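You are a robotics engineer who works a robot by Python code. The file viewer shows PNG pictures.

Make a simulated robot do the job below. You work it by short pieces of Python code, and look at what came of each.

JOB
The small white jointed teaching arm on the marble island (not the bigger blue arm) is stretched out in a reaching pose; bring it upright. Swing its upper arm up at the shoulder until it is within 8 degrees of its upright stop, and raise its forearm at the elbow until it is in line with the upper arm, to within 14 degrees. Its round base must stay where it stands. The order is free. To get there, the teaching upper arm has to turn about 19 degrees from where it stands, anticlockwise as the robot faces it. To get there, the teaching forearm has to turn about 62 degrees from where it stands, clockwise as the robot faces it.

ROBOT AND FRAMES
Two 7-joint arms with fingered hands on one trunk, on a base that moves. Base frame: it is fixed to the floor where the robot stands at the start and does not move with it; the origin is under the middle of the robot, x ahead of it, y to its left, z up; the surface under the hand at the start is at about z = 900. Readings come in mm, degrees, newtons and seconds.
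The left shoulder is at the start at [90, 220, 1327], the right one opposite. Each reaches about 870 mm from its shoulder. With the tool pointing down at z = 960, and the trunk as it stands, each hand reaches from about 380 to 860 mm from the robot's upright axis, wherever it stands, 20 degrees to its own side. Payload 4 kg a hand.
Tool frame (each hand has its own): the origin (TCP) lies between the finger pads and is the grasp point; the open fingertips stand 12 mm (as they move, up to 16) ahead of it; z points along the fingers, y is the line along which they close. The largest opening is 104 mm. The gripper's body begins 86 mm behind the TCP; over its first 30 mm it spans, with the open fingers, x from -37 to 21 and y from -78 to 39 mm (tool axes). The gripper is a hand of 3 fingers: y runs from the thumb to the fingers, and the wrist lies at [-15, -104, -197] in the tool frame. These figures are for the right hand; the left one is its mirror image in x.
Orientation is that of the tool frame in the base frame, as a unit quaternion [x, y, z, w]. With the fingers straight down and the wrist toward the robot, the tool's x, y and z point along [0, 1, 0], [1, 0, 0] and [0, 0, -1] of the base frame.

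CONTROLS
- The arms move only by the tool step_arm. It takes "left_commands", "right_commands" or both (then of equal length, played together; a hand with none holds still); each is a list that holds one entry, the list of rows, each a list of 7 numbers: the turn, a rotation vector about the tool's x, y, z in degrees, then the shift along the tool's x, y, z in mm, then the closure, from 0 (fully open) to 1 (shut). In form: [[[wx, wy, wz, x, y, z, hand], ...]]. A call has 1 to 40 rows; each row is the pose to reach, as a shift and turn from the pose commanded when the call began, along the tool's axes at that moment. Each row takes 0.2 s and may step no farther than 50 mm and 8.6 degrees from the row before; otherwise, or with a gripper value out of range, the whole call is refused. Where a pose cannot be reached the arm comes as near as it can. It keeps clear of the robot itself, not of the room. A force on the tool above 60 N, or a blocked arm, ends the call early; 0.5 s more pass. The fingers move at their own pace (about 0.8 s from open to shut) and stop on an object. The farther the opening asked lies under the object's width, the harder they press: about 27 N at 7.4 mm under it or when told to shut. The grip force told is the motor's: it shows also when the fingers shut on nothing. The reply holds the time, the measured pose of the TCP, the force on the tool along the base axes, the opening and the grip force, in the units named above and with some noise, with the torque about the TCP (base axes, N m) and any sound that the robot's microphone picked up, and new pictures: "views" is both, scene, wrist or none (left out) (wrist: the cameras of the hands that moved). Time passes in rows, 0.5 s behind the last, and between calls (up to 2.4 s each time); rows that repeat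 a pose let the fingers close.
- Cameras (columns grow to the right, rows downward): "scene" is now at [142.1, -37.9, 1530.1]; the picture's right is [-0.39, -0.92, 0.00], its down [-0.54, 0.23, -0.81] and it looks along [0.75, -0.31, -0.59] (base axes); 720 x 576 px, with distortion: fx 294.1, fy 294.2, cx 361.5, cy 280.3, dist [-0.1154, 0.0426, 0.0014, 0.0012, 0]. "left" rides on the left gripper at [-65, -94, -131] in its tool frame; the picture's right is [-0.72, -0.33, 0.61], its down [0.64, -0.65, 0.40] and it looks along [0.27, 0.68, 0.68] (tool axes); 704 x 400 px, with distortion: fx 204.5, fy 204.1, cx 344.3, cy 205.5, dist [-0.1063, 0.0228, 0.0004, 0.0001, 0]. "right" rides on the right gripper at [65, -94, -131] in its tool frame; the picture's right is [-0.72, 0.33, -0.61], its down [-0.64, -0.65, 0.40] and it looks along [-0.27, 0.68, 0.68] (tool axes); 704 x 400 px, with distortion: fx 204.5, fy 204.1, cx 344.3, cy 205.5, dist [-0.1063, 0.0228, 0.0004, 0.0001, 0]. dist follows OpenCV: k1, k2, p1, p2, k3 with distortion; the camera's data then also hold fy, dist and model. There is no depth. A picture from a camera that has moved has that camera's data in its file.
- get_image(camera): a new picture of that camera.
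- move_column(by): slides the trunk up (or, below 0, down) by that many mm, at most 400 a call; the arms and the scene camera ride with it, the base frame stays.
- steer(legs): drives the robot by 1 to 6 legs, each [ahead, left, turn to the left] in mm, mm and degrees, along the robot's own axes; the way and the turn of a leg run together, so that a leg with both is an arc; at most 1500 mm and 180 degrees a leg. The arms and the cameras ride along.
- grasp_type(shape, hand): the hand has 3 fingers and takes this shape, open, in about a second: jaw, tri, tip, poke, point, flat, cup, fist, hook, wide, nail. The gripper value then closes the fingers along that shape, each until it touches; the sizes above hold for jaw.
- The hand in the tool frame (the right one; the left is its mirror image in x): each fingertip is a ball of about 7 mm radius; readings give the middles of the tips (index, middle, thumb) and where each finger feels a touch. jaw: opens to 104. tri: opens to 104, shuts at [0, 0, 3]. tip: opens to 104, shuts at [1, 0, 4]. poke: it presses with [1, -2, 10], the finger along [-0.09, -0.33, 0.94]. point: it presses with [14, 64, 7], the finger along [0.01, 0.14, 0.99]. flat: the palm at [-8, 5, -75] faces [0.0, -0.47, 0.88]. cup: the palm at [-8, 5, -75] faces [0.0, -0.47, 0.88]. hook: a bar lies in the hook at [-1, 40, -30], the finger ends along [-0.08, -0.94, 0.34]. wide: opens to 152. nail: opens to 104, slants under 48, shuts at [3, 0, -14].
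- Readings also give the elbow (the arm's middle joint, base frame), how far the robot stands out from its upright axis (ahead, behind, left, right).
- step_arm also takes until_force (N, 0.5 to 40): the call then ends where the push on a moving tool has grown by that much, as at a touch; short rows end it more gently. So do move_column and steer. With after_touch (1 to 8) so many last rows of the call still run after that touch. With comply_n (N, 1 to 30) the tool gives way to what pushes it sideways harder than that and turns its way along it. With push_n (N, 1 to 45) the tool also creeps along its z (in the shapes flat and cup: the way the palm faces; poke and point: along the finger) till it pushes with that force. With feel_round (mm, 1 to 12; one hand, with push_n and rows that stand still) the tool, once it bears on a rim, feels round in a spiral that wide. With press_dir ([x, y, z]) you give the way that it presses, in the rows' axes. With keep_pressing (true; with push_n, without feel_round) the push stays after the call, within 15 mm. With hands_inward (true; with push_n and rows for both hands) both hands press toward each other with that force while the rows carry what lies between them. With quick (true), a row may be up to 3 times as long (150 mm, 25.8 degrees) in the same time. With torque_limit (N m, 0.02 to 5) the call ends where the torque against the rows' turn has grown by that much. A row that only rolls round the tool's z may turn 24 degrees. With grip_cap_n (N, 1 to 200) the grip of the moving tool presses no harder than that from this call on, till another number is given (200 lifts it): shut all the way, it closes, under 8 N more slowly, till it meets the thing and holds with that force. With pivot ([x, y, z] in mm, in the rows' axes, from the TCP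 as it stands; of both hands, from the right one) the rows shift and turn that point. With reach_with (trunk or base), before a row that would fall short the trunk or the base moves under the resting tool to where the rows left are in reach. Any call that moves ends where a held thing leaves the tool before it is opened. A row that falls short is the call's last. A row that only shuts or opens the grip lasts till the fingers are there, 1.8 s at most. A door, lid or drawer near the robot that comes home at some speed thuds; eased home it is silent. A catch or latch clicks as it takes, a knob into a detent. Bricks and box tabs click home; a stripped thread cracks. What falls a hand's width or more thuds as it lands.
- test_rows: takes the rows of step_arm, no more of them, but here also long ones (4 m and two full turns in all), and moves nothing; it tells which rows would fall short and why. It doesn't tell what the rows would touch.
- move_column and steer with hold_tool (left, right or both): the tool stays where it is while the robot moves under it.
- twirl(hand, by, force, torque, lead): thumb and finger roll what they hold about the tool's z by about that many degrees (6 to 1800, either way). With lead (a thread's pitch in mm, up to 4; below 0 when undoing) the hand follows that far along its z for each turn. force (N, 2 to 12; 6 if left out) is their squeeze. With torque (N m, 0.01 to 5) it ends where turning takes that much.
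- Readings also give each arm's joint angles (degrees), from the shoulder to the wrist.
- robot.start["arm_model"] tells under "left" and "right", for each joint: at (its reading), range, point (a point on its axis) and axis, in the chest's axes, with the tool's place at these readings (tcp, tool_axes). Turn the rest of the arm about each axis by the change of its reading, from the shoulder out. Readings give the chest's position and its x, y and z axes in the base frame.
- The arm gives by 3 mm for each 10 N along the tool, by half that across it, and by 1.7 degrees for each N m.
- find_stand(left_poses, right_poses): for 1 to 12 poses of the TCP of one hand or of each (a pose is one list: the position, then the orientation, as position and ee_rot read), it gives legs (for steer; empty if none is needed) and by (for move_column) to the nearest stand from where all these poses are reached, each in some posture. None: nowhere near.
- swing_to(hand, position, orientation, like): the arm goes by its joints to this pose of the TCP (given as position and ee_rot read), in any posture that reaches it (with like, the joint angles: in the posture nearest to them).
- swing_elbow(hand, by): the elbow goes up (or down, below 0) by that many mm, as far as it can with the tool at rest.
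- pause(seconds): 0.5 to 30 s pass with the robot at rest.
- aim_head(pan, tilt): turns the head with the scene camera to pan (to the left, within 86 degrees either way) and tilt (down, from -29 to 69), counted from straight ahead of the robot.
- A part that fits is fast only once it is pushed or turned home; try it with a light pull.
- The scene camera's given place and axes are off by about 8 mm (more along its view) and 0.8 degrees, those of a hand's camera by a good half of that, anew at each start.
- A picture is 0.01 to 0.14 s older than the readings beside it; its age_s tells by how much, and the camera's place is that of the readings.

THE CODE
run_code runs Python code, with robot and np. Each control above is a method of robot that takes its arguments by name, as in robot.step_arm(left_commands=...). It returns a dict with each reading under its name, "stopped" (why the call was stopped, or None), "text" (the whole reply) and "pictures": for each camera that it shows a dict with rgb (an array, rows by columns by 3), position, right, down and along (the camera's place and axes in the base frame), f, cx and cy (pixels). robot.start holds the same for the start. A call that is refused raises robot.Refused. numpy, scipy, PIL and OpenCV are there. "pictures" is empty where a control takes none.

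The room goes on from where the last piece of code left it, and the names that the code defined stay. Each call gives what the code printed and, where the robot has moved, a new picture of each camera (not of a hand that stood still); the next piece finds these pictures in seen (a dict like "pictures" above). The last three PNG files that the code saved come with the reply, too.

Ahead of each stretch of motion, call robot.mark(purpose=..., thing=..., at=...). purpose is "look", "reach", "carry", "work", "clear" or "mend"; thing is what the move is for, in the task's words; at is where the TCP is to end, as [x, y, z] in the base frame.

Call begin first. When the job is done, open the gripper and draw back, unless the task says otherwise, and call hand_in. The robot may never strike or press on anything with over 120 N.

Request:
begin()

```text
The code runs in /workdir/runs/start0.
clock: 0.0
left_position: [482.7, 161.8, 1273.8]
left_ee_rot: [0.707, 0.708, -0.001, -0.001]
left_wrist_force: [0.1, -0.6, 0.2]
left_ft_torque: [0.01, 0.0, 0.02]
left_gripper_width: 103.5
left_grip_force: 0.1
left_shape: jaw
left_fingertips: [[-6.6, 58.7, 3.5], [10.8, 57.8, 3.5], [-0.6, -59.3, 1.3]]
left_joint angles: [81.9, 76.4, -49.5, 130.5, 78.7, -90.8, 72.5]
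left_elbow: [274.2, 472.0, 1400.6]
right_position: [541.3, -285.8, 1246.3]
right_ee_rot: [0.707, 0.707, -0.002, -0.001]
right_wrist_force: [-0.1, -0.1, 0.3]
right_ft_torque: [0.04, 0.01, 0.02]
right_gripper_width: 103.8
right_grip_force: 0.0
right_shape: jaw
right_fingertips: [[5.5, 57.4, 3.0], [-11.7, 58.4, 3.8], [-0.3, -59.2, 1.7]]
right_joint angles: [52.3, 81.9, -26.4, 118.6, -105.7, 84.4, -132.8]
right_elbow: [222.1, -515.0, 1335.8]
trunk travel left (down, up): [-725.0, 215.0]
robot x, y, heading: [-1.8, -0.3, -0.0]
stands out: [617.0, 340.0, 539.0, 587.0]
chest position: [3.3, -1.0, 1309.1]
chest axes: [[1.0, 0.0, -0.0023], [0.0, 1.0, 0.0004], [0.0023, -0.0004, 1.0]]
head pan, tilt: [-22.8, 35.9]
at 0 s; pictures: scene, right, left
```

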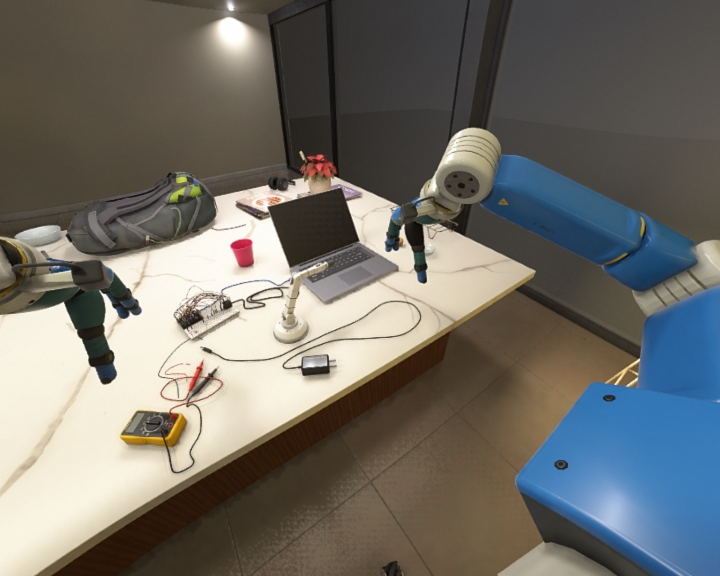

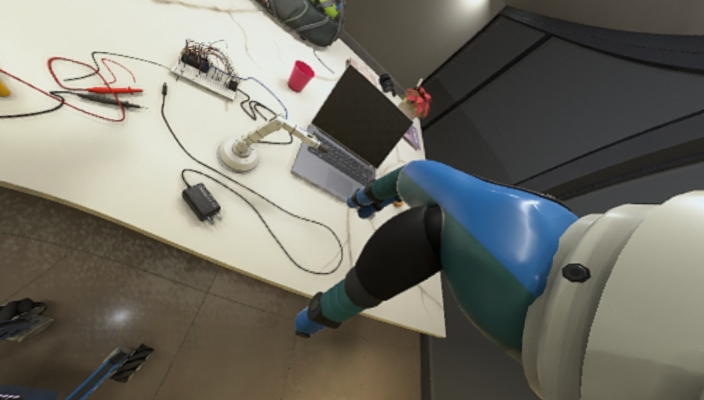

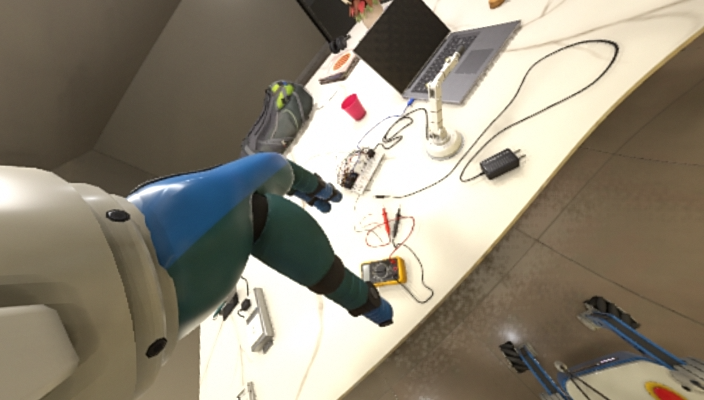

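```python
import numpy as np, cv2
from PIL import Image
print(robot.start.keys())
P0=robot.start['pictures']
for k,v in P0.items():
    print(k,{a:b for a,b in v.items() if a!='rgb'})
def crop(pic,box,s,name):
    im=Image.fromarray(np.asarray(pic['rgb']).astype(np.uint8)).crop(box)
    im=im.resize((im.width*s,im.height*s),Image.BICUBIC); im.save(name); return im
crop(P0['scene'],(250,240,360,360),8,'a.png')
crop(P0['right'],(205,100,345,190),8,'b.png')
crop(P0['left'],(400,35,490,170),8,'c.png')
print(robot.start['arm_model'])
```

```text
dict_keys(['stopped', 'text', 'clock', 'left_position', 'left_ee_rot', 'left_wrist_force', 'left_ft_torque', 'left_gripper_width', 'left_grip_force', 'left_shape', 'left_fingertips', 'left_joint angles', 'left_elbow', 'right_position', 'right_ee_rot', 'right_wrist_force', 'right_ft_torque', 'right_gripper_width', 'right_grip_force', 'right_shape', 'right_fingertips', 'right_joint angles', 'right_elbow', 'trunk travel left (down, up)', 'robot x, y, heading', 'stands out', 'chest position', 'chest axes', 'head pan, tilt', 'pictures', 'arm_model'])
scene {'position': array([ 142.1,  -37.9, 1530.1]), 'right': array([-3.880e-01, -9.216e-01,  5.000e-04]), 'down': array([-0.5422,  0.2279, -0.8088]), 'along': array([ 0.7453, -0.3141, -0.5881]), 'f': 294.1, 'cx': 361.5, 'cy': 280.3, 'fy': 294.2, 'dist': array([-0.1154,  0.0426,  0.0014,  0.0012,  0.    ]), 'model': 'radial', 'age_s': 0.048}
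right {'position': array([ 447. , -221.3, 1378.3]), 'right': array([ 0.3266, -0.7194,  0.6129]), 'down': array([-0.653 , -0.6406, -0.4039]), 'along': array([ 0.6833, -0.2684, -0.679 ]), 'f': 204.5, 'cx': 344.3, 'cy': 205.5, 'fy': 204.1, 'dist': array([-1.063e-01,  2.280e-02,  4.000e-04,  1.000e-04,  0.000e+00]), 'model': 'radial', 'age_s': 0.029}
left {'position': array([ 389.1,   95.9, 1404.2]), 'right': array([-0.3284, -0.7185, -0.6132]), 'down': array([-0.6534,  0.6416, -0.4019]), 'along': array([ 0.6821,  0.2686, -0.6801]), 'f': 204.5, 'cx': 344.3, 'cy': 205.5, 'fy': 204.1, 'dist': array([-1.063e-01,  2.280e-02,  4.000e-04,  1.000e-04,  0.000e+00]), 'model': 'radial', 'age_s': 0.043}
{'left': {'at': [81.89, 76.41, -49.46, 130.51, 78.73, -90.8, 72.47], 'range': [[-66.0, 170.0], [-23.0, 147.0], [-147.0, 147.0], [2.0, 144.0], [-164.0, 164.0], [-115.0, 115.0], [-172.0, 172.0]], 'point': [[67.0, 155.6, 1.0], [87.4, 220.3, 17.9], [136.0, 301.2, 35.8], [271.5, 473.8, 89.8], [321.2, 385.0, 122.0], [371.6, 177.5, 164.2], [404.8, 177.5, 120.4]], 'axis': [[0.0007, -0.9555, -0.2951], [0.1388, -0.2922, 0.9462], [-0.5062, -0.8422, -0.1858], [0.4477, -0.0725, -0.8912], [-0.2316, 0.9533, -0.194], [-0.7595, -0.3018, -0.5762], [-0.6045, 0.0005, 0.7966]], 'slides': [False, False, False, False, False, False, False], 'tcp': [476.7, 162.3, -32.7], 'tool_axes': [[-0.0003, 1.0, -0.0008], [1.0, 0.0003, 0.0034], [0.0034, -0.0008, -1.0]]}, 'right': {'at': [52.29, 81.87, -26.41, 118.61, -105.71, 84.43, -132.82], 'range': [[-66.0, 170.0], [-23.0, 147.0], [-147.0, 147.0], [2.0, 144.0], [-164.0, 164.0], [-115.0, 115.0], [-172.0, 172.0]], 'point': [[67.0, -154.4, 1.1], [83.3, -222.1, 8.8], [115.8, -312.4, 10.6], [217.5, -513.6, 26.3], [300.0, -459.0, 66.3], [430.1, -300.1, 138.4], [463.3, -300.1, 94.6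]], 'axis': [[-0.0007, -0.9552, 0.2959], [-0.61, -0.2341, -0.7571], [0.3383, -0.9409, 0.0184], [-0.3705, -0.1152, 0.9217], [0.5975, 0.7302, 0.3314], [-0.5843, 0.6795, -0.4438], [0.6046, -0.0003, -0.7965]], 'slides': [False, False, False, False, False, False, False], 'tcp': [535.2, -285.1, -58.4], 'tool_axes': [[-0.0001, 1.0, -0.0004], [1.0, 0.0001, 0.0035], [0.0035, -0.0004, -1.0]]}}
at 0 s; pictures: a.png, b.png, c.png
```

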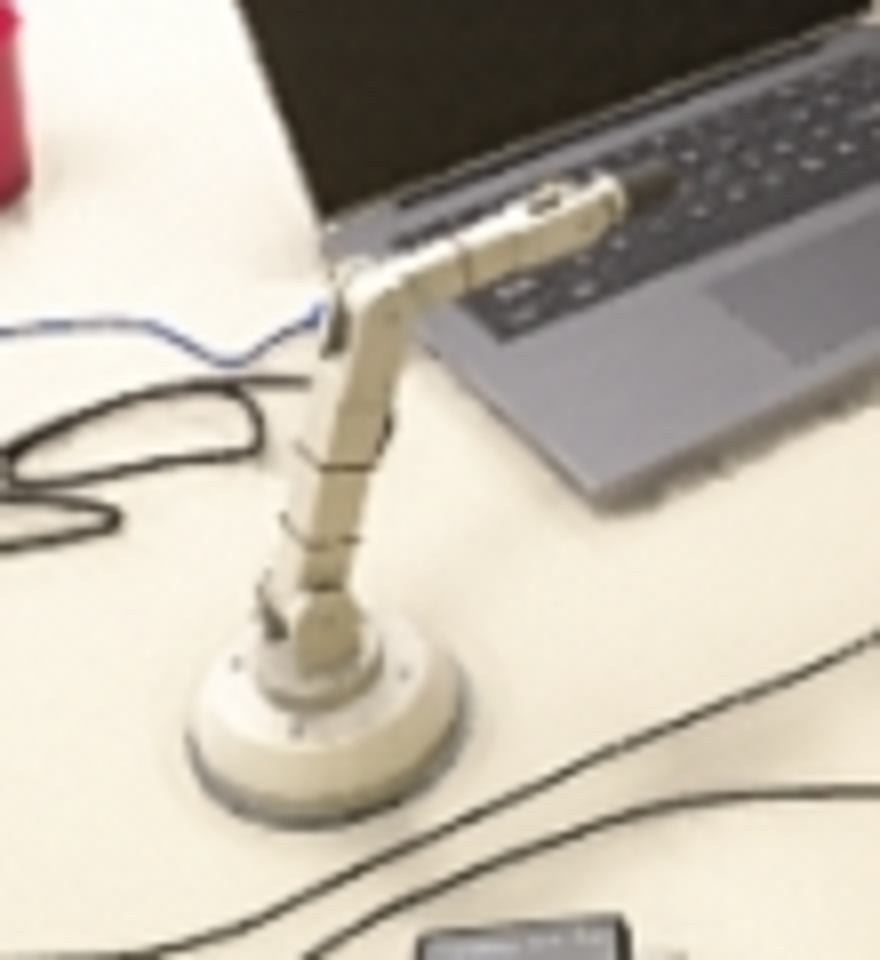

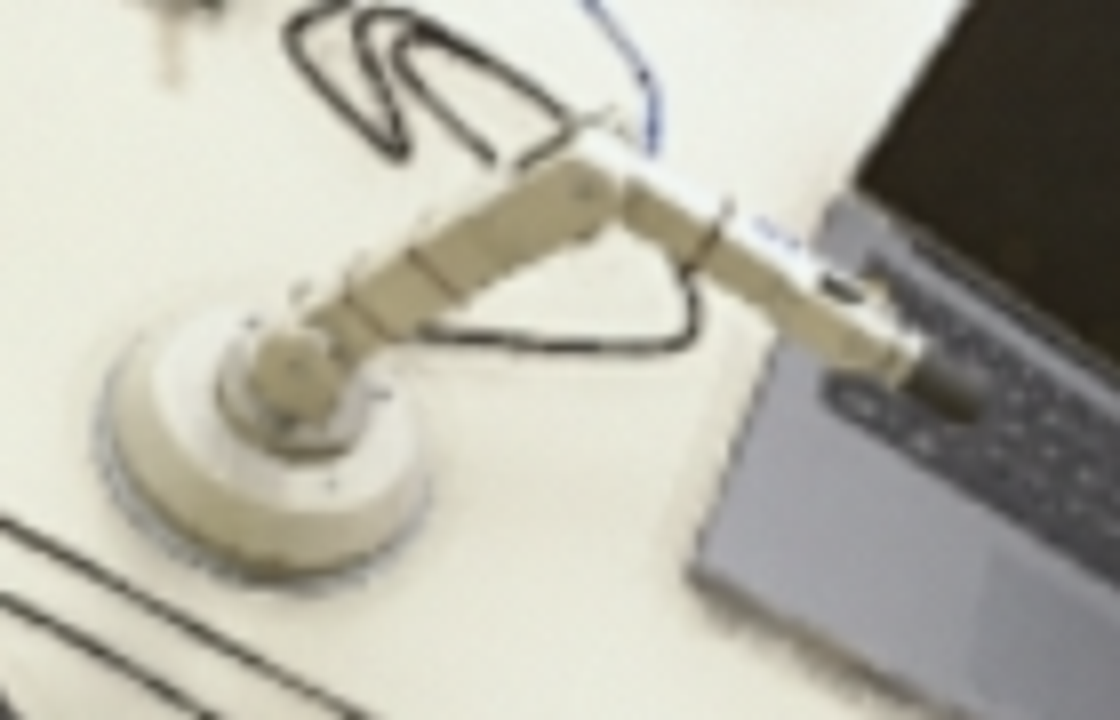

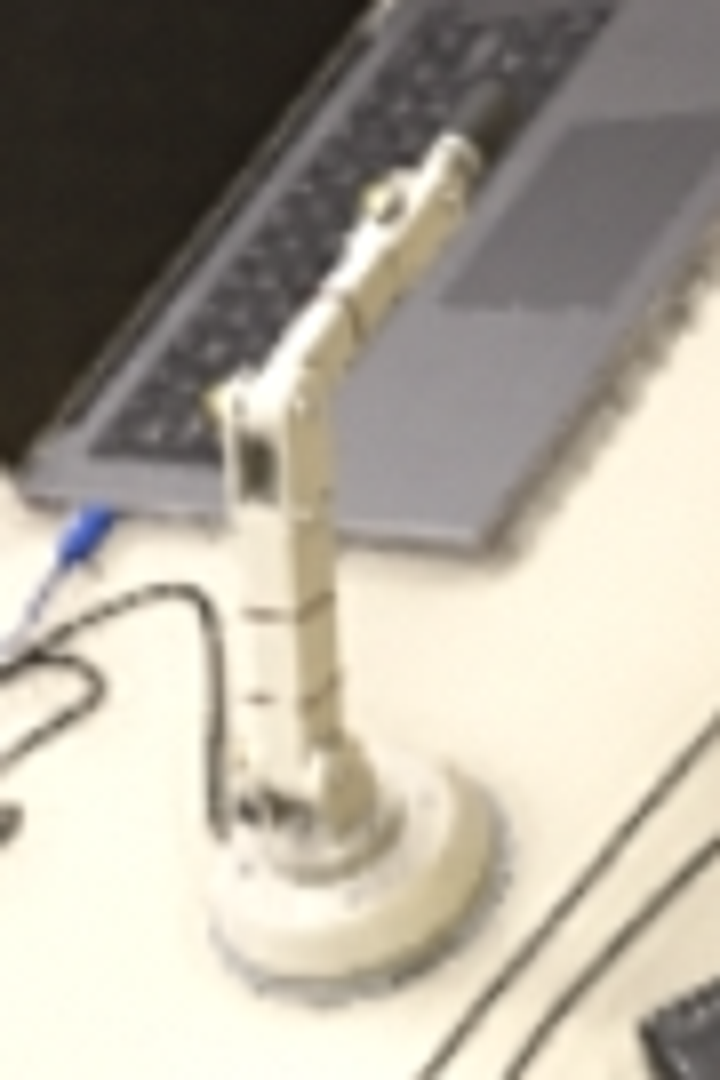

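```python
from scipy.spatial.transform import Rotation as Rot
from scipy.optimize import least_squares
def K(p): return np.array([[p['f'],0,p['cx']],[0,p.get('fy',p['f']),p['cy']],[0,0,1.]])
def Rc(p): return np.array([p['right'],p['down'],p['along']])
def ray(p,uv):
    n=cv2.undistortPointsIter(np.array([[uv]],float),K(p),np.array(p['dist'],float),None,None,(3,100,1e-9))[0,0]
    d=Rc(p).T@np.array([n[0],n[1],1.]); return np.array(p['position'],float),d/np.linalg.norm(d)
def proj(p,X):
    X=np.atleast_2d(np.array(X,float)); c=(X-p['position'])@Rc(p).T
    uv,_=cv2.projectPoints(c,np.zeros(3),np.zeros(3),K(p),np.array(p['dist'],float)); return uv[:,0]
def tri(obs):
    A=np.zeros((3,3));b=np.zeros(3)
    for p,uv in obs:
        o,d=ray(p,uv);M=np.eye(3)-np.outer(d,d);A+=M;b+=M@o
    X=np.linalg.solve(A,b)
    return X,[np.round(proj(p,X)[0]-uv,1) for p,uv in obs]
def onz(p,uv,z):
    o,d=ray(p,uv);return o+d*(z-o[2])/d[2]
def c2(box,s,x,y): return (box[0]+(x+.5)/s-.5, box[1]+(y+.5)/s-.5)
bs,br,bl=(250,240),(205,100),(400,35)
pts={'shoulder_face':[(328,622),(293,368),(352,785)],
'elbow_face':[(392,315),(584,187),(312,400)],
'wrist_face':[(582,224),(852,350),(447,202)],
'tip':[(672,183),(975,405),(497,92)],
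'laptopcorner':[(598,500),(692,570),(482,540)],
'screwR':[(403,674),(331,484),(428,802)],
'screwF':[(297,731),None,(352,895)]}
for k,v in pts.items():
    obs=[(P0[c],c2(b,8,*u)) for c,b,u in zip(['scene','right','left'],[bs,br,bl],v) if u]
    X,r=tri(obs);print(k,X.round(1),r)
```

```text
shoulder_face [784.  -81.4 961.4] [array([-2.8, -1. ]), array([1.1, 1.5]), array([1.9, 0.2])]
elbow_face [ 801.1 -123.9 1075.9] [array([-2.8, -2.2]), array([0.8, 1.8]), array([2.5, 1. ])]
wrist_face [ 836.1 -202.  1070. ] [array([-2.1, -1.8]), array([0.7, 1.3]), array([2. , 1.1])]
tip [ 853.5 -239.9 1071.7] [array([-2.7, -2.9]), array([0.6, 1.9]), array([2.7, 1.9])]
laptopcorner [ 879.5 -206.9  907. ] [array([-2.3, -1.9]), array([1. , 1.2]), array([2. , 1.3])]
screwR [ 789.1 -105.2  922.8] [array([-2.6, -1.1]), array([1. , 1.4]), array([1.7, 0.3])]
screwF [813.6 -72.8 882.6] [array([ 0.3, -1.1]), array([0.3, 1.1])]
at 0 s; pictures: none, as the robot has not moved
```

```python
def avg(cam,n=8):
    ps=[robot.get_image(camera=cam)['pictures'][cam] for i in range(n)]
    p=dict(ps[-1]);p['rgb']=np.mean([np.asarray(q['rgb'],float) for q in ps],0)
    for k in ['position','right','down','along']: p[k]=np.mean([q[k] for q in ps],0)
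    return p
A0={c:avg(c) for c in ['scene','right','left']}
def warp(p,O,U,V,w,h):
    # pixel (i,j) -> O+U*i+V*j
    ii,jj=np.meshgrid(np.arange(w),np.arange(h))
    X=np.array(O,float)+ii.reshape(-1,1)*np.array(U,float)+jj.reshape(-1,1)*np.array(V,float)
    c=(X-p['position'])@Rc(p).T
    x=c[:,0]/c[:,2];y=c[:,1]/c[:,2];r2=x*x+y*y;k1,k2,p1,p2,k3=p['dist']
    f=1+k1*r2+k2*r2*r2
    u=p['f']*(x*f+2*p1*x*y+p2*(r2+2*x*x))+p['cx'];v=p['fy']*(y*f+p1*(r2+2*y*y)+2*p2*x*y)+p['cy']
    u[c[:,2]<=0]=-10
    return np.clip(cv2.remap(np.asarray(p['rgb'],np.float32),u.reshape(h,w).astype(np.float32),v.reshape(h,w).astype(np.float32),cv2.INTER_CUBIC),0,255).astype(np.uint8)
for c,n in zip(A0,['a','b','c']):
    im=warp(A0[c],[1150,350,900],[0,-1,0],[-1,0,0],950,700)
    for x in range(500,1150,100): cv2.line(im,(0,1150-x),(12,1150-x),(255,0,0));cv2.putText(im,str(x),(14,1150-x),0,.4,(255,0,0))
    for y in range(-500,350,100): cv2.line(im,(350-y,0),(350-y,12),(255,0,0));cv2.putText(im,str(y),(350-y,24),0,.4,(255,0,0))
    Image.fromarray(im).save(n+'.png')
    print(c,A0[c]['position'])
```

```text
scene [ 142.1  -37.9 1530.1]
right [ 447.  -221.3 1378.3]
left [ 389.1   95.9 1404.2]
at 0 s; pictures: a.png, b.png, c.png
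```

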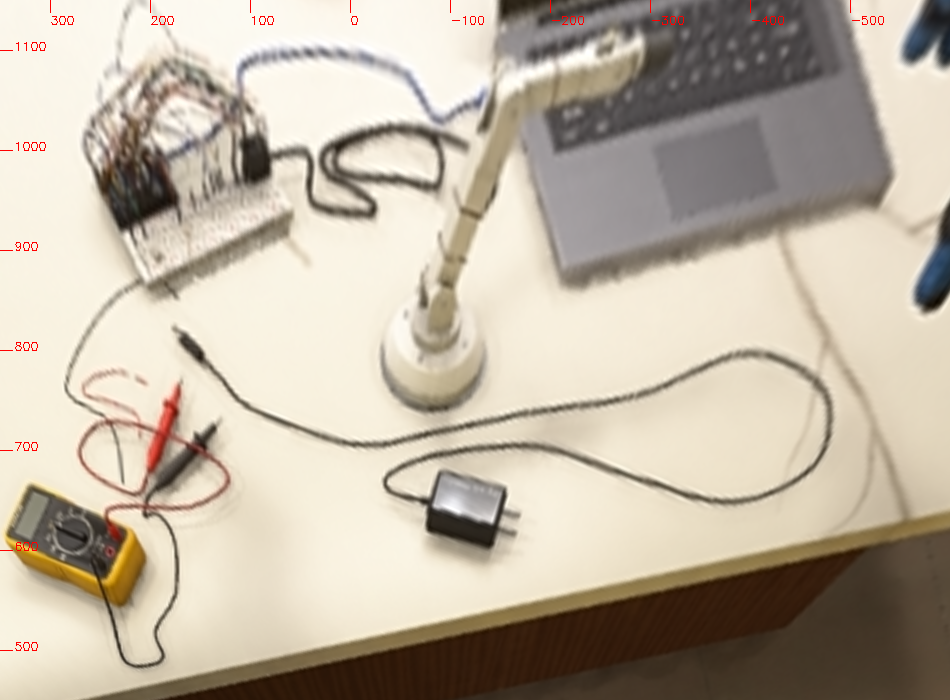

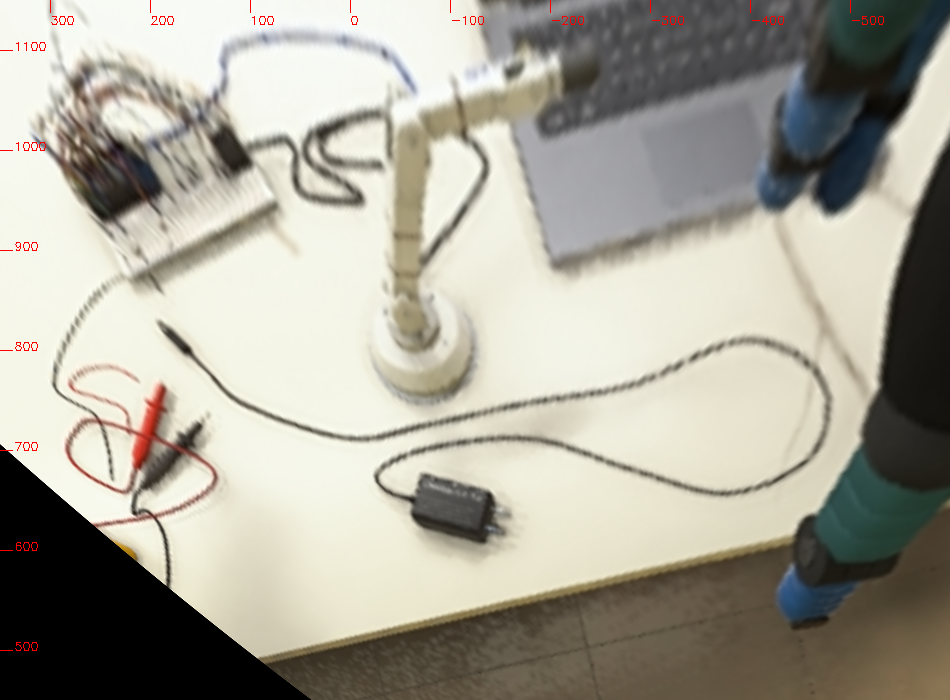

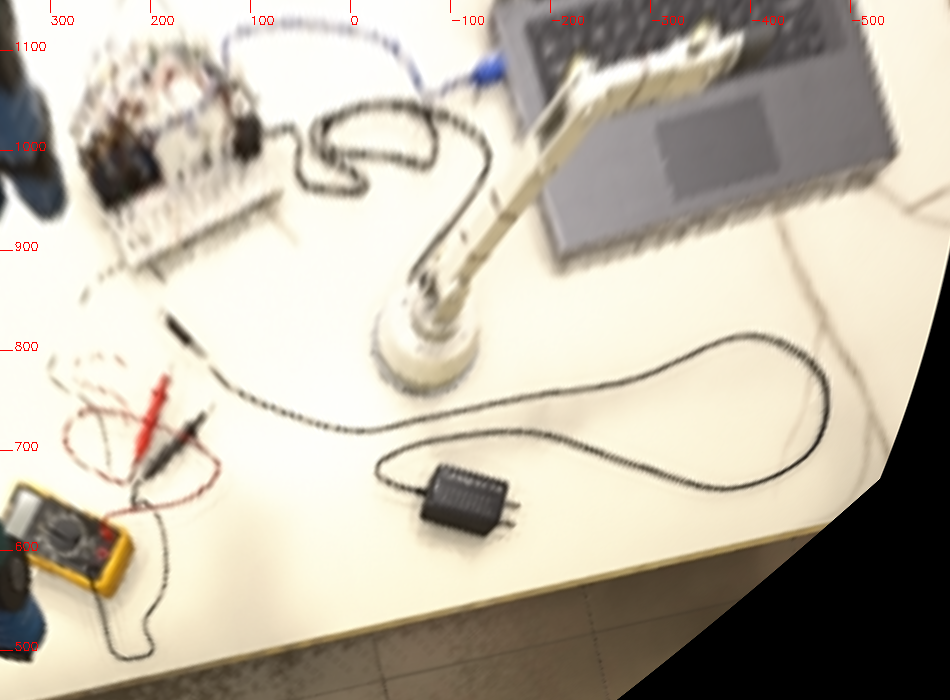

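```python
orth={c:warp(A0[c],[1150,350,900],[0,-1,0],[-1,0,0],950,700) for c in A0}
def g(im): 
    a=cv2.cvtColor(im,cv2.COLOR_RGB2GRAY).astype(np.float32);return cv2.GaussianBlur(a,(0,0),1.5)
G={c:g(orth[c]) for c in orth}
feats=[(170,330,22),(360,198,22),(385,475,25),(812,365,35),(800,460,40),(750,345,45),(720,490,45),(350,435,50),(295,150,18),(556,258,20),(665,200,18),(225,375,30),(235,50,22),(205,490,25),(520,440,45)]
obsT=[]
for x,y,r in feats:
    T=G['right'][y-r:y+r+1,x-r:x+r+1];o={'right':(x,y)};sc=[]
    for c in ['scene','left']:
        m=25;S=G[c][max(0,y-r-m):y+r+m+1,x-r-m:x+r+m+1]
        M=cv2.matchTemplate(S,T,cv2.TM_CCOEFF_NORMED);_,mx,_,l=cv2.minMaxLoc(M)
        o[c]=(x+l[0]-m,max(0,y-r-m)+l[1]+r);sc.append(round(mx,2))
    print((x,y),np.subtract(o['scene'],(x,y)),np.subtract(o['left'],(x,y)),sc)
    if min(sc)>0.75: obsT.append({c:proj(A0[c],[1150-v[1],350-v[0],900])[0] for c,v in o.items()})
crop(A0['scene'],(250,240,360,360),8,'a.png')
crop(A0['right'],(205,100,345,190),8,'b.png')
crop(A0['left'],(400,35,490,170),8,'c.png')
```

```text
(170, 330) [14  6] [ 2 -9] [0.97, 0.97]
(360, 198) [15 11] [  5 -11] [0.94, 0.94]
(385, 475) [10  4] [ 1 -8] [0.87, 0.95]
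(812, 365) [ 2 13] [-1 -4] [0.98, 0.96]
(800, 460) [ 2 10] [-1 -4] [0.74, 0.73]
(750, 345) [ 2 13] [-1 -4] [0.98, 0.98]
(720, 490) [5 9] [ 0 -4] [0.99, 0.98]
(350, 435) [8 6] [ 0 -7] [0.96, 0.95]
(295, 150) [16 11] [  5 -11] [0.91, 0.83]
(556, 258) [ 9 14] [ 1 -6] [0.98, 0.91]
(665, 200) [ 8 14] [10 -7] [0.92, 0.93]
(225, 375) [14  8] [ 1 -8] [0.97, 0.87]
(235, 50) [16 15] [  1 -12] [0.93, 0.91]
(205, 490) [12  1] [ 2 -7] [0.92, 0.88]
(520, 440) [10  8] [ 4 -7] [0.91, 0.9]
at 0 s; pictures: a.png, b.png, c.png
```

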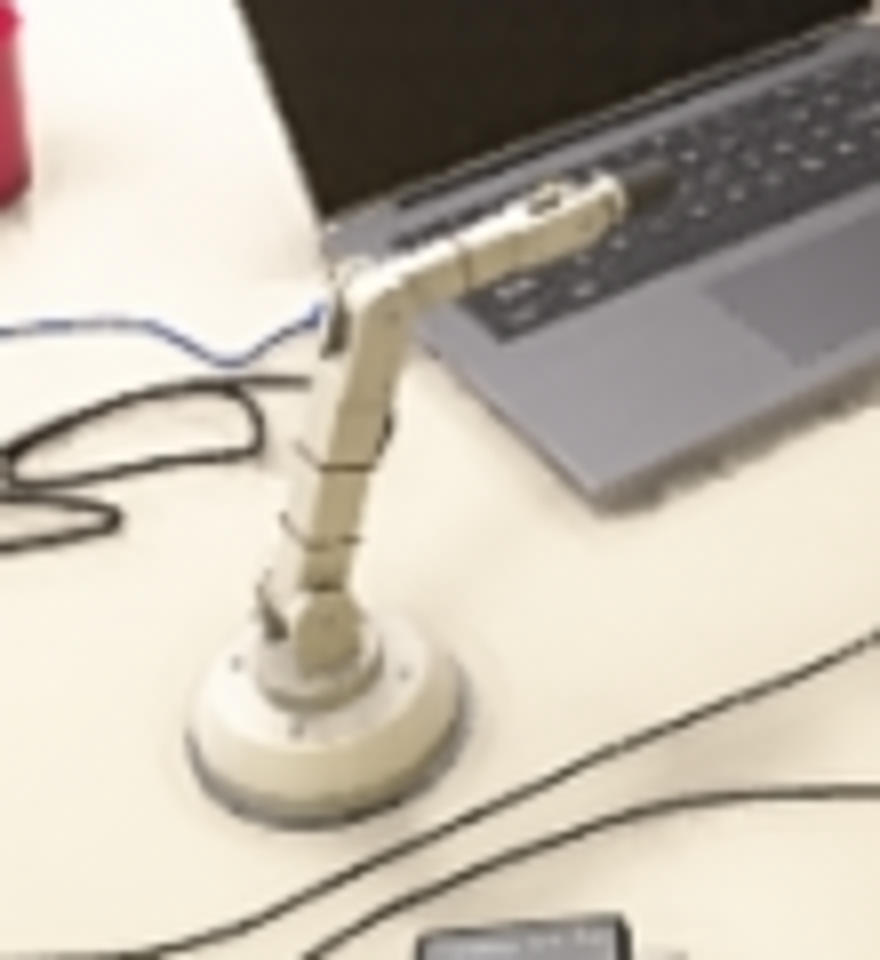

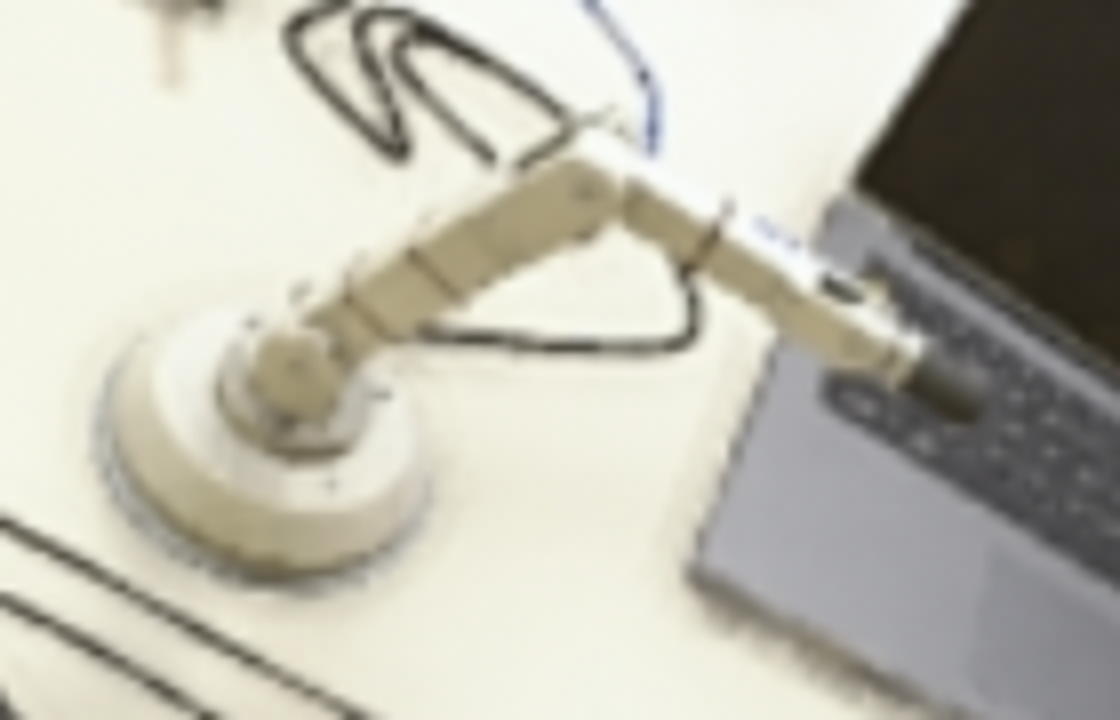

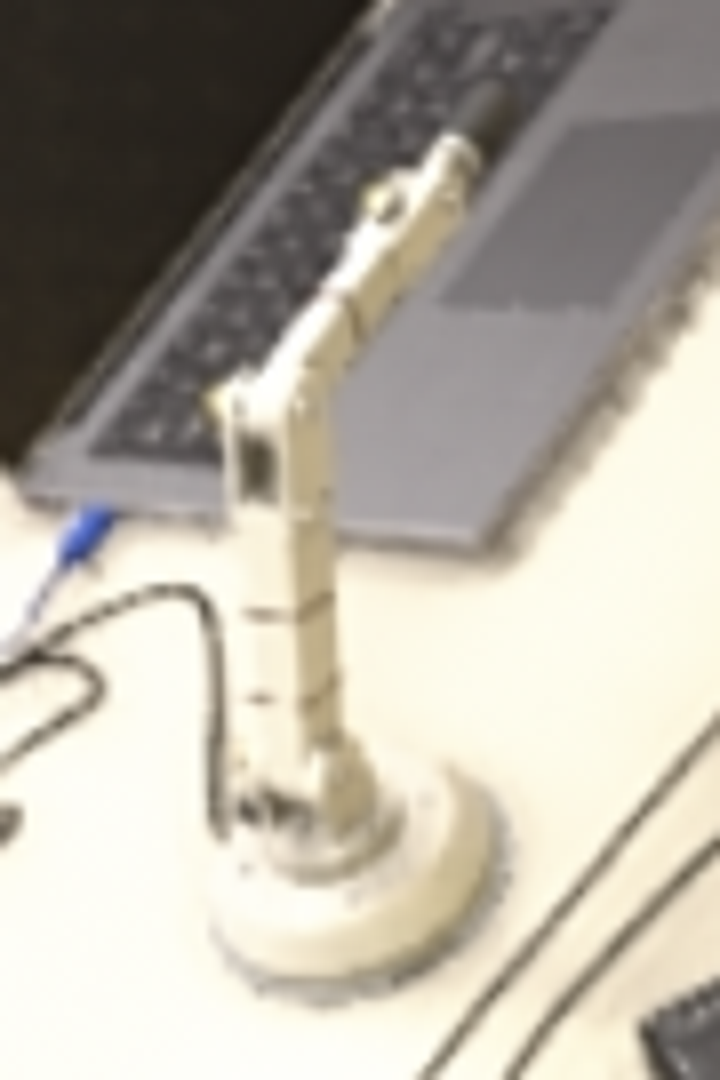

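```python
cams=['scene','right','left']
def corr(p,d):
    # d: rotvec(deg) and shift in the camera's own axes
    q=dict(p);R=Rc(p);Rn=Rot.from_rotvec(np.radians(d[:3])).as_matrix()@R
    q['right'],q['down'],q['along']=Rn;q['position']=p['position']+R.T@d[3:6];return q
pts={'shoulder_face':[(328,622),(293,368),(352,785)],
'elbow_face':[(392,315),(584,187),(312,402)],
'wrist_face':[(582,224),(852,350),(447,202)],
'tip':[(672,183),(975,405),(497,92)],
'screwR':[(403,674),(378,396),(428,802)],
'screwF':[(297,731),(331,484),(352,895)],
'screwL':[(238,663),None,(246,868)],
'tie_fore':[(462,262),(712,240),(345,315)],
'tie_up':[(350,467),(440,277),(317,606)]}
obsA={k:{c:np.array(c2(b,8,*u)) for c,b,u in zip(cams,[bs,br,bl],v) if u} for k,v in pts.items()}
for k,o in obsA.items(): print(k,*tri([(A0[c],u) for c,u in o.items()]))
obsT2=[o for i,o in enumerate(obsT) if i not in (8,9)]
use=['shoulder_face','elbow_face','wrist_face','tie_fore','tie_up']
def res(x):
    C={c:corr(A0[c],x[6*i:6*i+6]) for i,c in enumerate(cams)};r=[]
    for i,c in enumerate(cams):
        s=1 if c=='scene' else .55
        r+=list(x[6*i:6*i+3]/(.5*s))+list(x[6*i+3:6*i+6]/(np.array([4,4,7])*s))
    z=x[18];r.append((z-902)/4)
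    for o in obsT2:
        X=np.mean([onz(C[c],u,z) for c,u in o.items()],0)
        for c,u in o.items(): r+=list((proj(C[c],X)[0]-u)/.5)
    for k in use:
        X,_=tri([(C[c],u) for c,u in obsA[k].items()])
        for c,u in obsA[k].items(): r+=list((proj(C[c],X)[0]-u)/.6)
    return np.array(r)
s=least_squares(res,np.r_[np.zeros(18),902],loss='soft_l1');print(s.x.round(2),s.cost)
D={c:s.x[6*i:6*i+6] for i,c in enumerate(cams)}
C0={c:corr(A0[c],D[c]) for c in cams}
X0={}
for k,o in obsA.items():
    X,r=tri([(C0[c],u) for c,u in o.items()]);X0[k]=X;print(k,X.round(1),r)
```

```text
shoulder_face [784.0190595  -81.42787741 961.37587657] [array([-2.8, -1. ]), array([1.1, 1.5]), array([1.9, 0.2])]
elbow_face [ 801.45178565 -123.88244308 1075.44147086] [array([-2.8, -2.1]), array([0.8, 1.9]), array([2.4, 0.9])]
wrist_face [ 836.08985498 -202.02474801 1070.02509688] [array([-2.1, -1.8]), array([0.7, 1.3]), array([2. , 1.1])]
tip [ 853.49865497 -239.92041549 1071.67704042] [array([-2.7, -2.9]), array([0.6, 1.9]), array([2.7, 1.9])]
screwR [ 792.55511451 -102.42498864  934.45753363] [array([-4.3, -4.5]), array([-3.6,  8.5]), array([-1. , -2.2])]
screwF [840.65059156 -79.84184134 854.17905962] [array([ 2.1, -1.1]), array([-1.1, -0.4]), array([-1.1,  1. ])]
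screwL [861.28202789 -58.25070078 881.08086524] [array([ 0.2, -1.1]), array([0.3, 1. ])]
tie_fore [ 824.36690658 -154.43194307 1073.70242228] [array([-2.5, -1.8]), array([0.7, 1.6]), array([2.2, 0.9])]
tie_up [ 801.6904276  -101.53629877 1014.58834828] [array([-2.6, -1.6]), array([0.9, 1.5]), array([2.1, 0.7])]
[-4.1000e-01  5.0000e-01  1.0000e-01 -6.7000e-01 -9.3000e-01 -4.9000e+00
  4.0000e-02 -8.0000e-02 -1.8000e-01  1.1000e-01 -2.0000e-02  2.8900e+00
  1.2000e-01 -3.7000e-01  8.0000e-02  3.8000e-01  5.0000e-01 -2.6000e-01
  9.0321e+02] 11.418009028254474
shoulder_face [783.9 -80.4 964.5] [array([-0.1,  0.4]), array([-0.1,  0.3]), array([-0.2, -0.6])]
elbow_face [ 802.4 -122.8 1077.3] [array([-0.1, -0.4]), array([-0.1,  0.2]), array([0.1, 0.2])]
wrist_face [ 834.8 -200.2 1073.7] [array([ 0.4, -0.1]), array([-0.1, -0.4]), array([-0.1,  0.3])]
tip [ 851.9 -237.8 1075.6] [array([-0.3, -1.1]), array([0. , 0.2]), array([0.7, 1.1])]
screwR [ 791.9 -101.3  938.2] [array([-1.7, -3.1]), array([-4.7,  7.3]), array([-3., -3.])]
screwF [836.9 -78.6 861.7] [array([4.7, 0.1]), array([-2.6, -1.5]), array([-2.8,  0.1])]
screwL [817.8 -48.  927.7] [array([ 0. , -0.1]), array([0. , 0.1])]
tie_fore [ 824.6 -153.1 1076.2] [array([ 0.2, -0.1]), array([-0.1, -0.1]), array([-0. ,  0.2])]
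tie_up [ 802.  -100.4 1017.1] [array([ 0.1, -0. ]), array([-0.1,  0. ]), array([-0.1, -0. ])]
at 0 s; pictures: none, as the robot has not moved
```

```python
for c,b,L in [('scene',bs,[(403,674),(297,731),(238,663)]),('right',br,[(378,396),(331,484),(253,322)]),('left',bl,[(428,802),(352,895),(246,868)])]:
    print(c,[onz(C0[c],c2(b,8,*u),928).round(1) for u in L])
u=X0['wrist_face']-X0['shoulder_face'];u[2]=0;u/=np.linalg.norm(u);print(u,np.degrees(np.arctan2(u[1],u[0])))
Z=np.array([0,0,1.]);n=np.cross(Z,u);print(n)
def grid(im,O_u,O_z,s,step=20):
    h,w=im.shape[:2]
    for a in range(-200,400,step):
        x=int((a-O_u)*s)
        if 0<=x<w: cv2.line(im,(x,0),(x,8),(255,0,0));cv2.putText(im,str(a),(x-8,20),0,.35,(255,0,0))
    for z in range(800,1400,step):
        y=int((O_z-z)*s)
        if 0<=y<h: cv2.line(im,(0,y),(8,y),(255,0,0));cv2.putText(im,str(z),(10,y+4),0,.35,(255,0,0))
    return im
S=X0['shoulder_face'].copy();S[2]=0
ims=[grid(warp(C0[c],S+2*n-70*u+1130*Z,u/2.2,-Z/2.2,580,560),-70,1130,2.2) for c in cams]
Image.fromarray(np.hstack(ims)).save('a.png')
ims=[warp(C0[c],[880,5,928],[0,-.3,0],[-.3,0,0],520,520) for c in cams]
Image.fromarray(np.hstack(ims)).save('b.png')
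ims=[warp(C0[c],[900,-80,1086],[0,-.35,0],[-.35,0,0],560,400) for c in cams]
Image.fromarray(np.hstack(ims)).save('c.png')
```

```text
scene [array([ 788. , -104.2,  928. ]), array([773.5, -61.8, 928. ]), array([817. , -47.9, 928. ])]
right [array([829. , -90.9, 928. ]), array([ 788.5, -104. ,  928. ]), array([818.2, -48. , 928. ])]
left [array([ 785.2, -103.1,  928. ]), array([775.9, -62. , 928. ]), array([817.8, -48.1, 928. ])]
[ 0.39148826 -0.9201831   0.        ] -66.95286528427987
[ 0.9201831   0.39148826 -0.        ]
at 0 s; pictures: a.png, b.png, c.png
```

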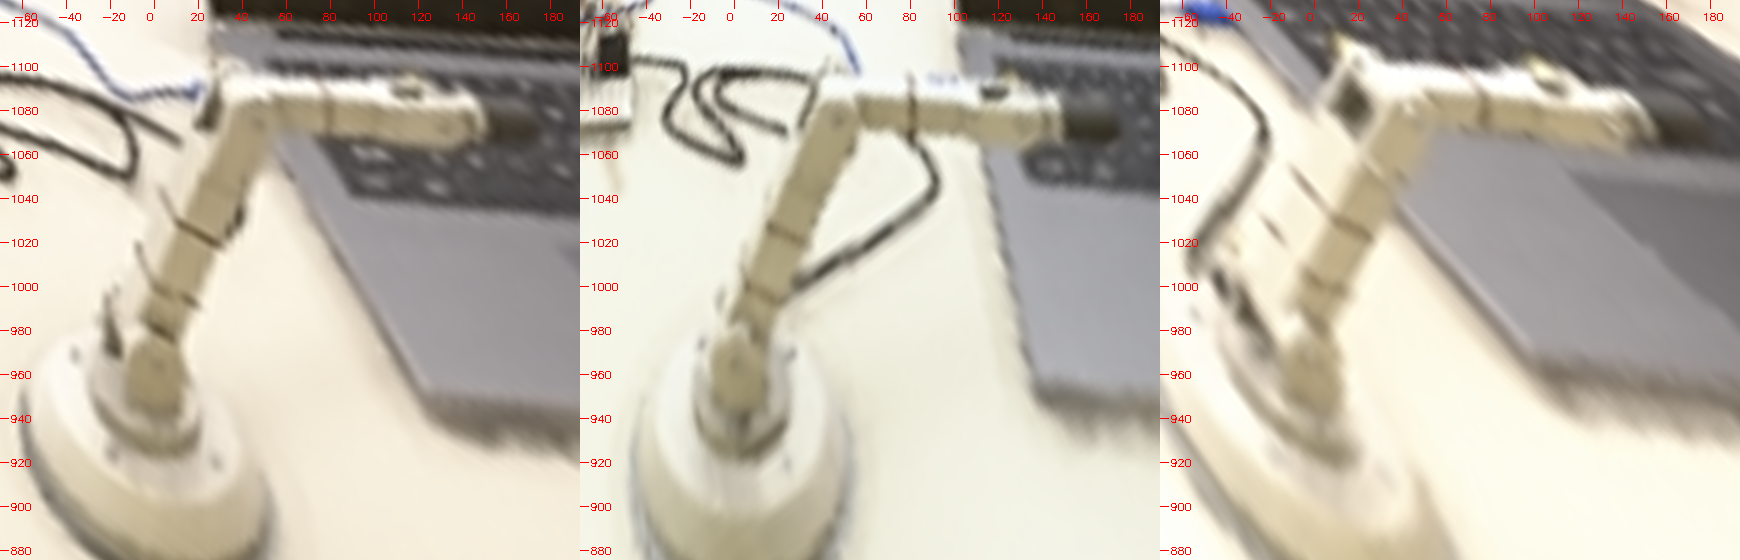

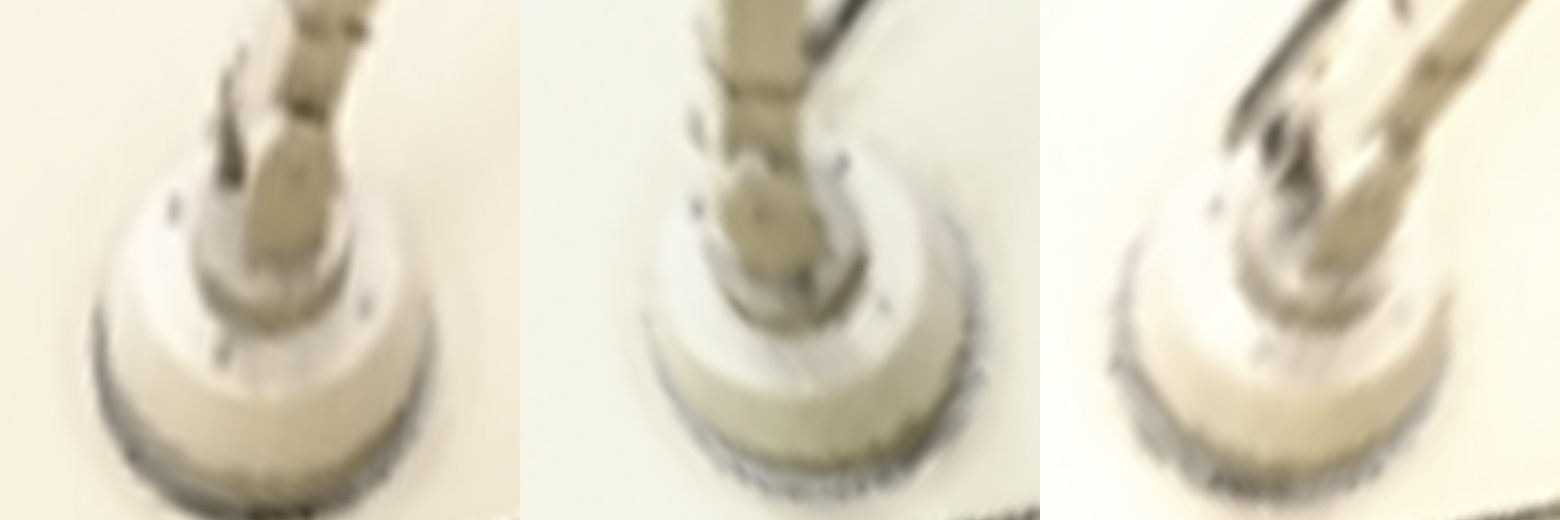

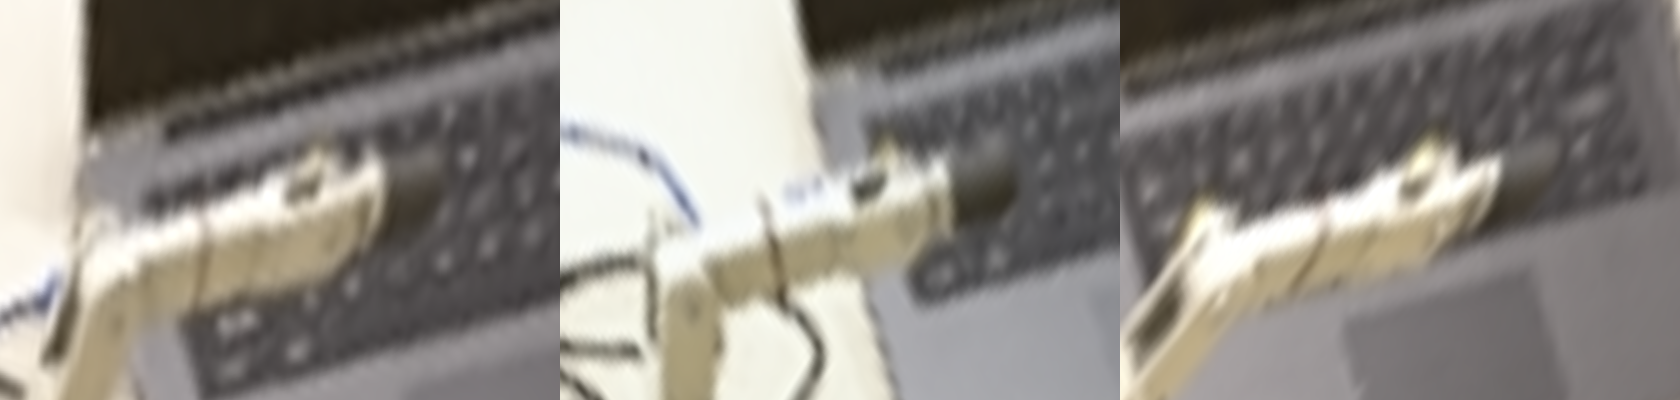

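```python
Cb=np.array([802.5,-76.2,0]);az=np.radians(-73.5);u=np.array([np.cos(az),np.sin(az),0]);n=np.cross(Z,u)
def W(a,b,z): return Cb+a*u+b*n+z*Z
def L(X): X=np.array(X,float);return np.array([(X-Cb)@u,(X-Cb)@n,X[2]])
for k in X0: print(k,L(X0[k]).round(1))
print('wheels',[onz(C0['left'],p,60).round() for p in [(508,350),(590,300),(620,312)]],[onz(C0['right'],p,60).round() for p in [(145,350),(38,305)]])
print('cabinet foot',[onz(C0['scene'],p,0).round() for p in [(444,360),(340,428),(226,512),(135,574)]])
print('edge',[onz(C0['scene'],p,902).round() for p in [(535,272),(440,330),(230,455),(50,570)]])
print('laptop top',tri([(C0['scene'],(268,207)),(C0['right'],(350,65))]),tri([(C0['scene'],(341,188)),(C0['right'],(413,121))]))
def Rpinch(phi):
    p=np.radians(phi);z=-Z*np.cos(p)-u*np.sin(p);y=n;return np.column_stack([np.cross(y,z),y,z])
def Rpoke(azd,tilt):
    a=np.radians(azd);t=np.radians(tilt);h=np.array([np.cos(a),np.sin(a),0]);z=h*np.cos(t)-Z*np.sin(t);y=h*np.sin(t)+Z*np.cos(t);return np.column_stack([np.cross(y,z),y,z])
def pose(p,R): return list(map(float,np.r_[p,Rot.from_matrix(R).as_quat()]))
L1=121.6;zs=964;rg=62
def fk(q1,al,r=rg):
    a,b=np.radians([q1,al]);return W(L1*np.sin(a)+r*np.sin(b),0,zs+L1*np.cos(a)+r*np.cos(b))
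beta=55
RP=[pose(fk(q,a),Rpinch(a-beta)) for q,a in [(21.7,92.4),(10,70),(0,45),(0,0)]]
RP+=[pose(fk(21.7,92.4)-70*Rpinch(92.4-beta)[:,2],Rpinch(92.4-beta)),pose(fk(0,0)-80*Rpinch(-beta)[:,2],Rpinch(-beta))]
LP=[pose(W(0,-32,938),Rpoke(-15,50)),pose(W(0,-60,1000),Rpoke(-15,50))]
r=robot.find_stand(left_poses=LP,right_poses=RP);print(r)
```

```text
shoulder_face [ -1.3 -19.1 964.5]
elbow_face [  44.6  -13.3 1077.3]
wrist_face [ 128.1   -4.2 1073.7]
tip [ 169.     1.5 1075.6]
screwR [ 21.  -17.3 938.2]
screwF [ 12.   32.3 861.7]
screwL [-22.7  22.7 927.7]
tie_fore [ 8.0000e+01 -7.0000e-01  1.0762e+03]
tie_up [  23.1   -7.4 1017.1]
wheels [array([271., 206.,  60.]), array([ 295., -203.,   60.]), array([ 231., -238.,   60.])] [array([ 293., -210.,   60.]), array([300., 183.,  60.])]
cabinet foot [array([ 1083., -1004.,    -0.]), array([ 911., -224.,    0.]), array([728., 377.,   0.]), array([662., 703.,   0.])]
edge [array([  744., -1028.,   902.]), array([ 628., -490.,  902.]), array([484., 121., 902.]), array([418., 388., 902.])]
laptop top (array([1237.17385324, -106.06219849, 1128.30908631]), [array([ 0. , -0.1]), array([-0.1,  0.1])]) (array([1266.1620213 , -408.84826412, 1151.76964332]), [array([ 0.2, -0.5]), array([-0.6,  0.1])])
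{'stopped': None, 'text': 'legs: [[225.0, 0.0, 0.0]]\nby: 0.0', 'legs': [[225.0, 0.0, 0.0]], 'by': 0.0, 'pictures': {}}
at 0 s; pictures: scene
```

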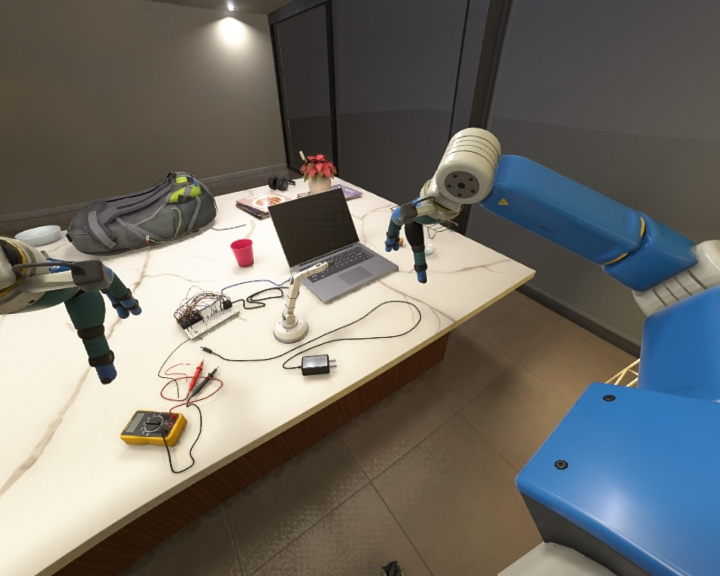

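```python
AM=robot.start['arm_model']
def afk(side,q):
    m=AM[side];R=np.eye(3);t=np.zeros(3);P=[]
    for i in range(7):
        p=np.array(m['point'][i]);a=np.array(m['axis'][i]);a=a/np.linalg.norm(a);P.append(R@p+t)
        Ri=Rot.from_rotvec(a*np.radians(q[i]-m['at'][i])).as_matrix()
        t=t+R@(p-Ri@p);R=R@Ri
    return R@np.array(m['tcp'])+t,R@np.array(m['tool_axes']).T,P
def aik(side,p,R,q0,chest):
    lo,hi=np.array(AM[side]['range']).T
    def f(q):
        a,b,_=afk(side,q);return np.r_[a+chest-p,300*Rot.from_matrix(b@R.T).as_rotvec(),.01*(q-q0),.15*np.maximum(0,np.abs(q-(lo+hi)/2)-(hi-lo)/2+20)]
    s=least_squares(f,np.clip(q0,lo+.1,hi-.1),bounds=(lo,hi));return s.x,np.linalg.norm(s.fun[:6]),afk(side,s.x)[2][3]+chest,afk(side,s.x)[2][5]+chest
from scipy.spatial.transform import Slerp
def chain(side,poses,chest,st):
    q=np.array(st[side+'_joint angles']);p0=np.array(st[side+'_position'])+chest-np.array(st['chest position']);R0=Rot.from_quat(st[side+'_ee_rot'])
    for ps in poses:
        p1=np.array(ps[:3]);R1=Rot.from_quat(ps[3:]);sl=Slerp([0,1],Rot.concatenate([R0,R1]))
        for t in np.linspace(.2,1,5): q,e,el,wr=aik(side,p0+(p1-p0)*t,sl(t).as_matrix(),q,chest)
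        print(side,q.round(),round(e,1),el.round(),wr.round());p0,R0=p1,R1
for ch in [np.array([225,0,1309.]),np.array([200,0,1250.])]:
    print(ch)
    chain('right',[RP[4]]+RP[:4]+[RP[5]],ch,robot.start);chain('left',LP[::-1],ch,robot.start)
```

```text
[ 225.    0. 1309.]
right [  37.   54.  -17.   88.  -89.   67. -164.] 0.1 [ 485. -456. 1185.] [ 782. -375. 1277.]
right [  35.   55.  -28.   92.  -90.   55. -162.] 0.1 [ 477. -459. 1180.] [ 770. -335. 1222.]
right [  52.   62.  -45.  105. -110.   59. -141.] 0.0 [ 511. -463. 1253.] [ 744. -245. 1291.]
right [  66.   54.  -56.  112. -129.   82. -131.] 0.0 [ 565. -413. 1282.] [ 709. -129. 1326.]
right [ 109.   30. -107.  105. -126.   95. -115.] 0.0 [ 615. -229. 1443.] [ 659.   41. 1273.]
right [ 119.   22. -106.   99. -114.   95. -116.] 0.0 [ 595. -170. 1481.] [ 640.  104. 1319.]
left [ 36.  21. -71. 110. -33. -72.  79.] 0.0 [ 503.  293. 1071.] [ 549.  -25. 1084.]
left [ 35.  21. -73.  98. -38. -64.  87.] 0.0 [ 496.  291. 1064.] [ 576.  -17. 1022.]
[ 200.    0. 1250.]
right [  46.   53.  -16.   82.  -89.   73. -163.] 0.1 [ 493. -442. 1154.] [ 782. -375. 1277.]
right [  42.   53.  -25.   88.  -90.   63. -160.] 0.1 [ 480. -446. 1140.] [ 770. -335. 1222.]
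right [  58.   60.  -42.   99. -105.   66. -144.] 0.0 [ 507. -449. 1215.] [ 744. -245. 1291.]
right [  73.   53.  -54.  105. -123.   84. -136.] 0.0 [ 552. -401. 1255.] [ 709. -129. 1326.]
right [ 111.   34. -102.  101. -124.   95. -125.] 0.0 [ 582. -244. 1402.] [ 659.   41. 1273.]
right [ 121.   25. -102.   94. -113.   95. -125.] 0.0 [ 562. -184. 1440.] [ 640.  104. 1319.]
left [ 47.  24. -70. 113. -22. -77.  79.] 0.0 [ 525.  294. 1059.] [ 549.  -25. 1084.]
left [ 45.  24. -73. 103. -28. -68.  86.] 0.0 [ 513.  297. 1047.] [ 576.  -17. 1022.]
at 0 s; pictures: none, as the robot has not moved
```

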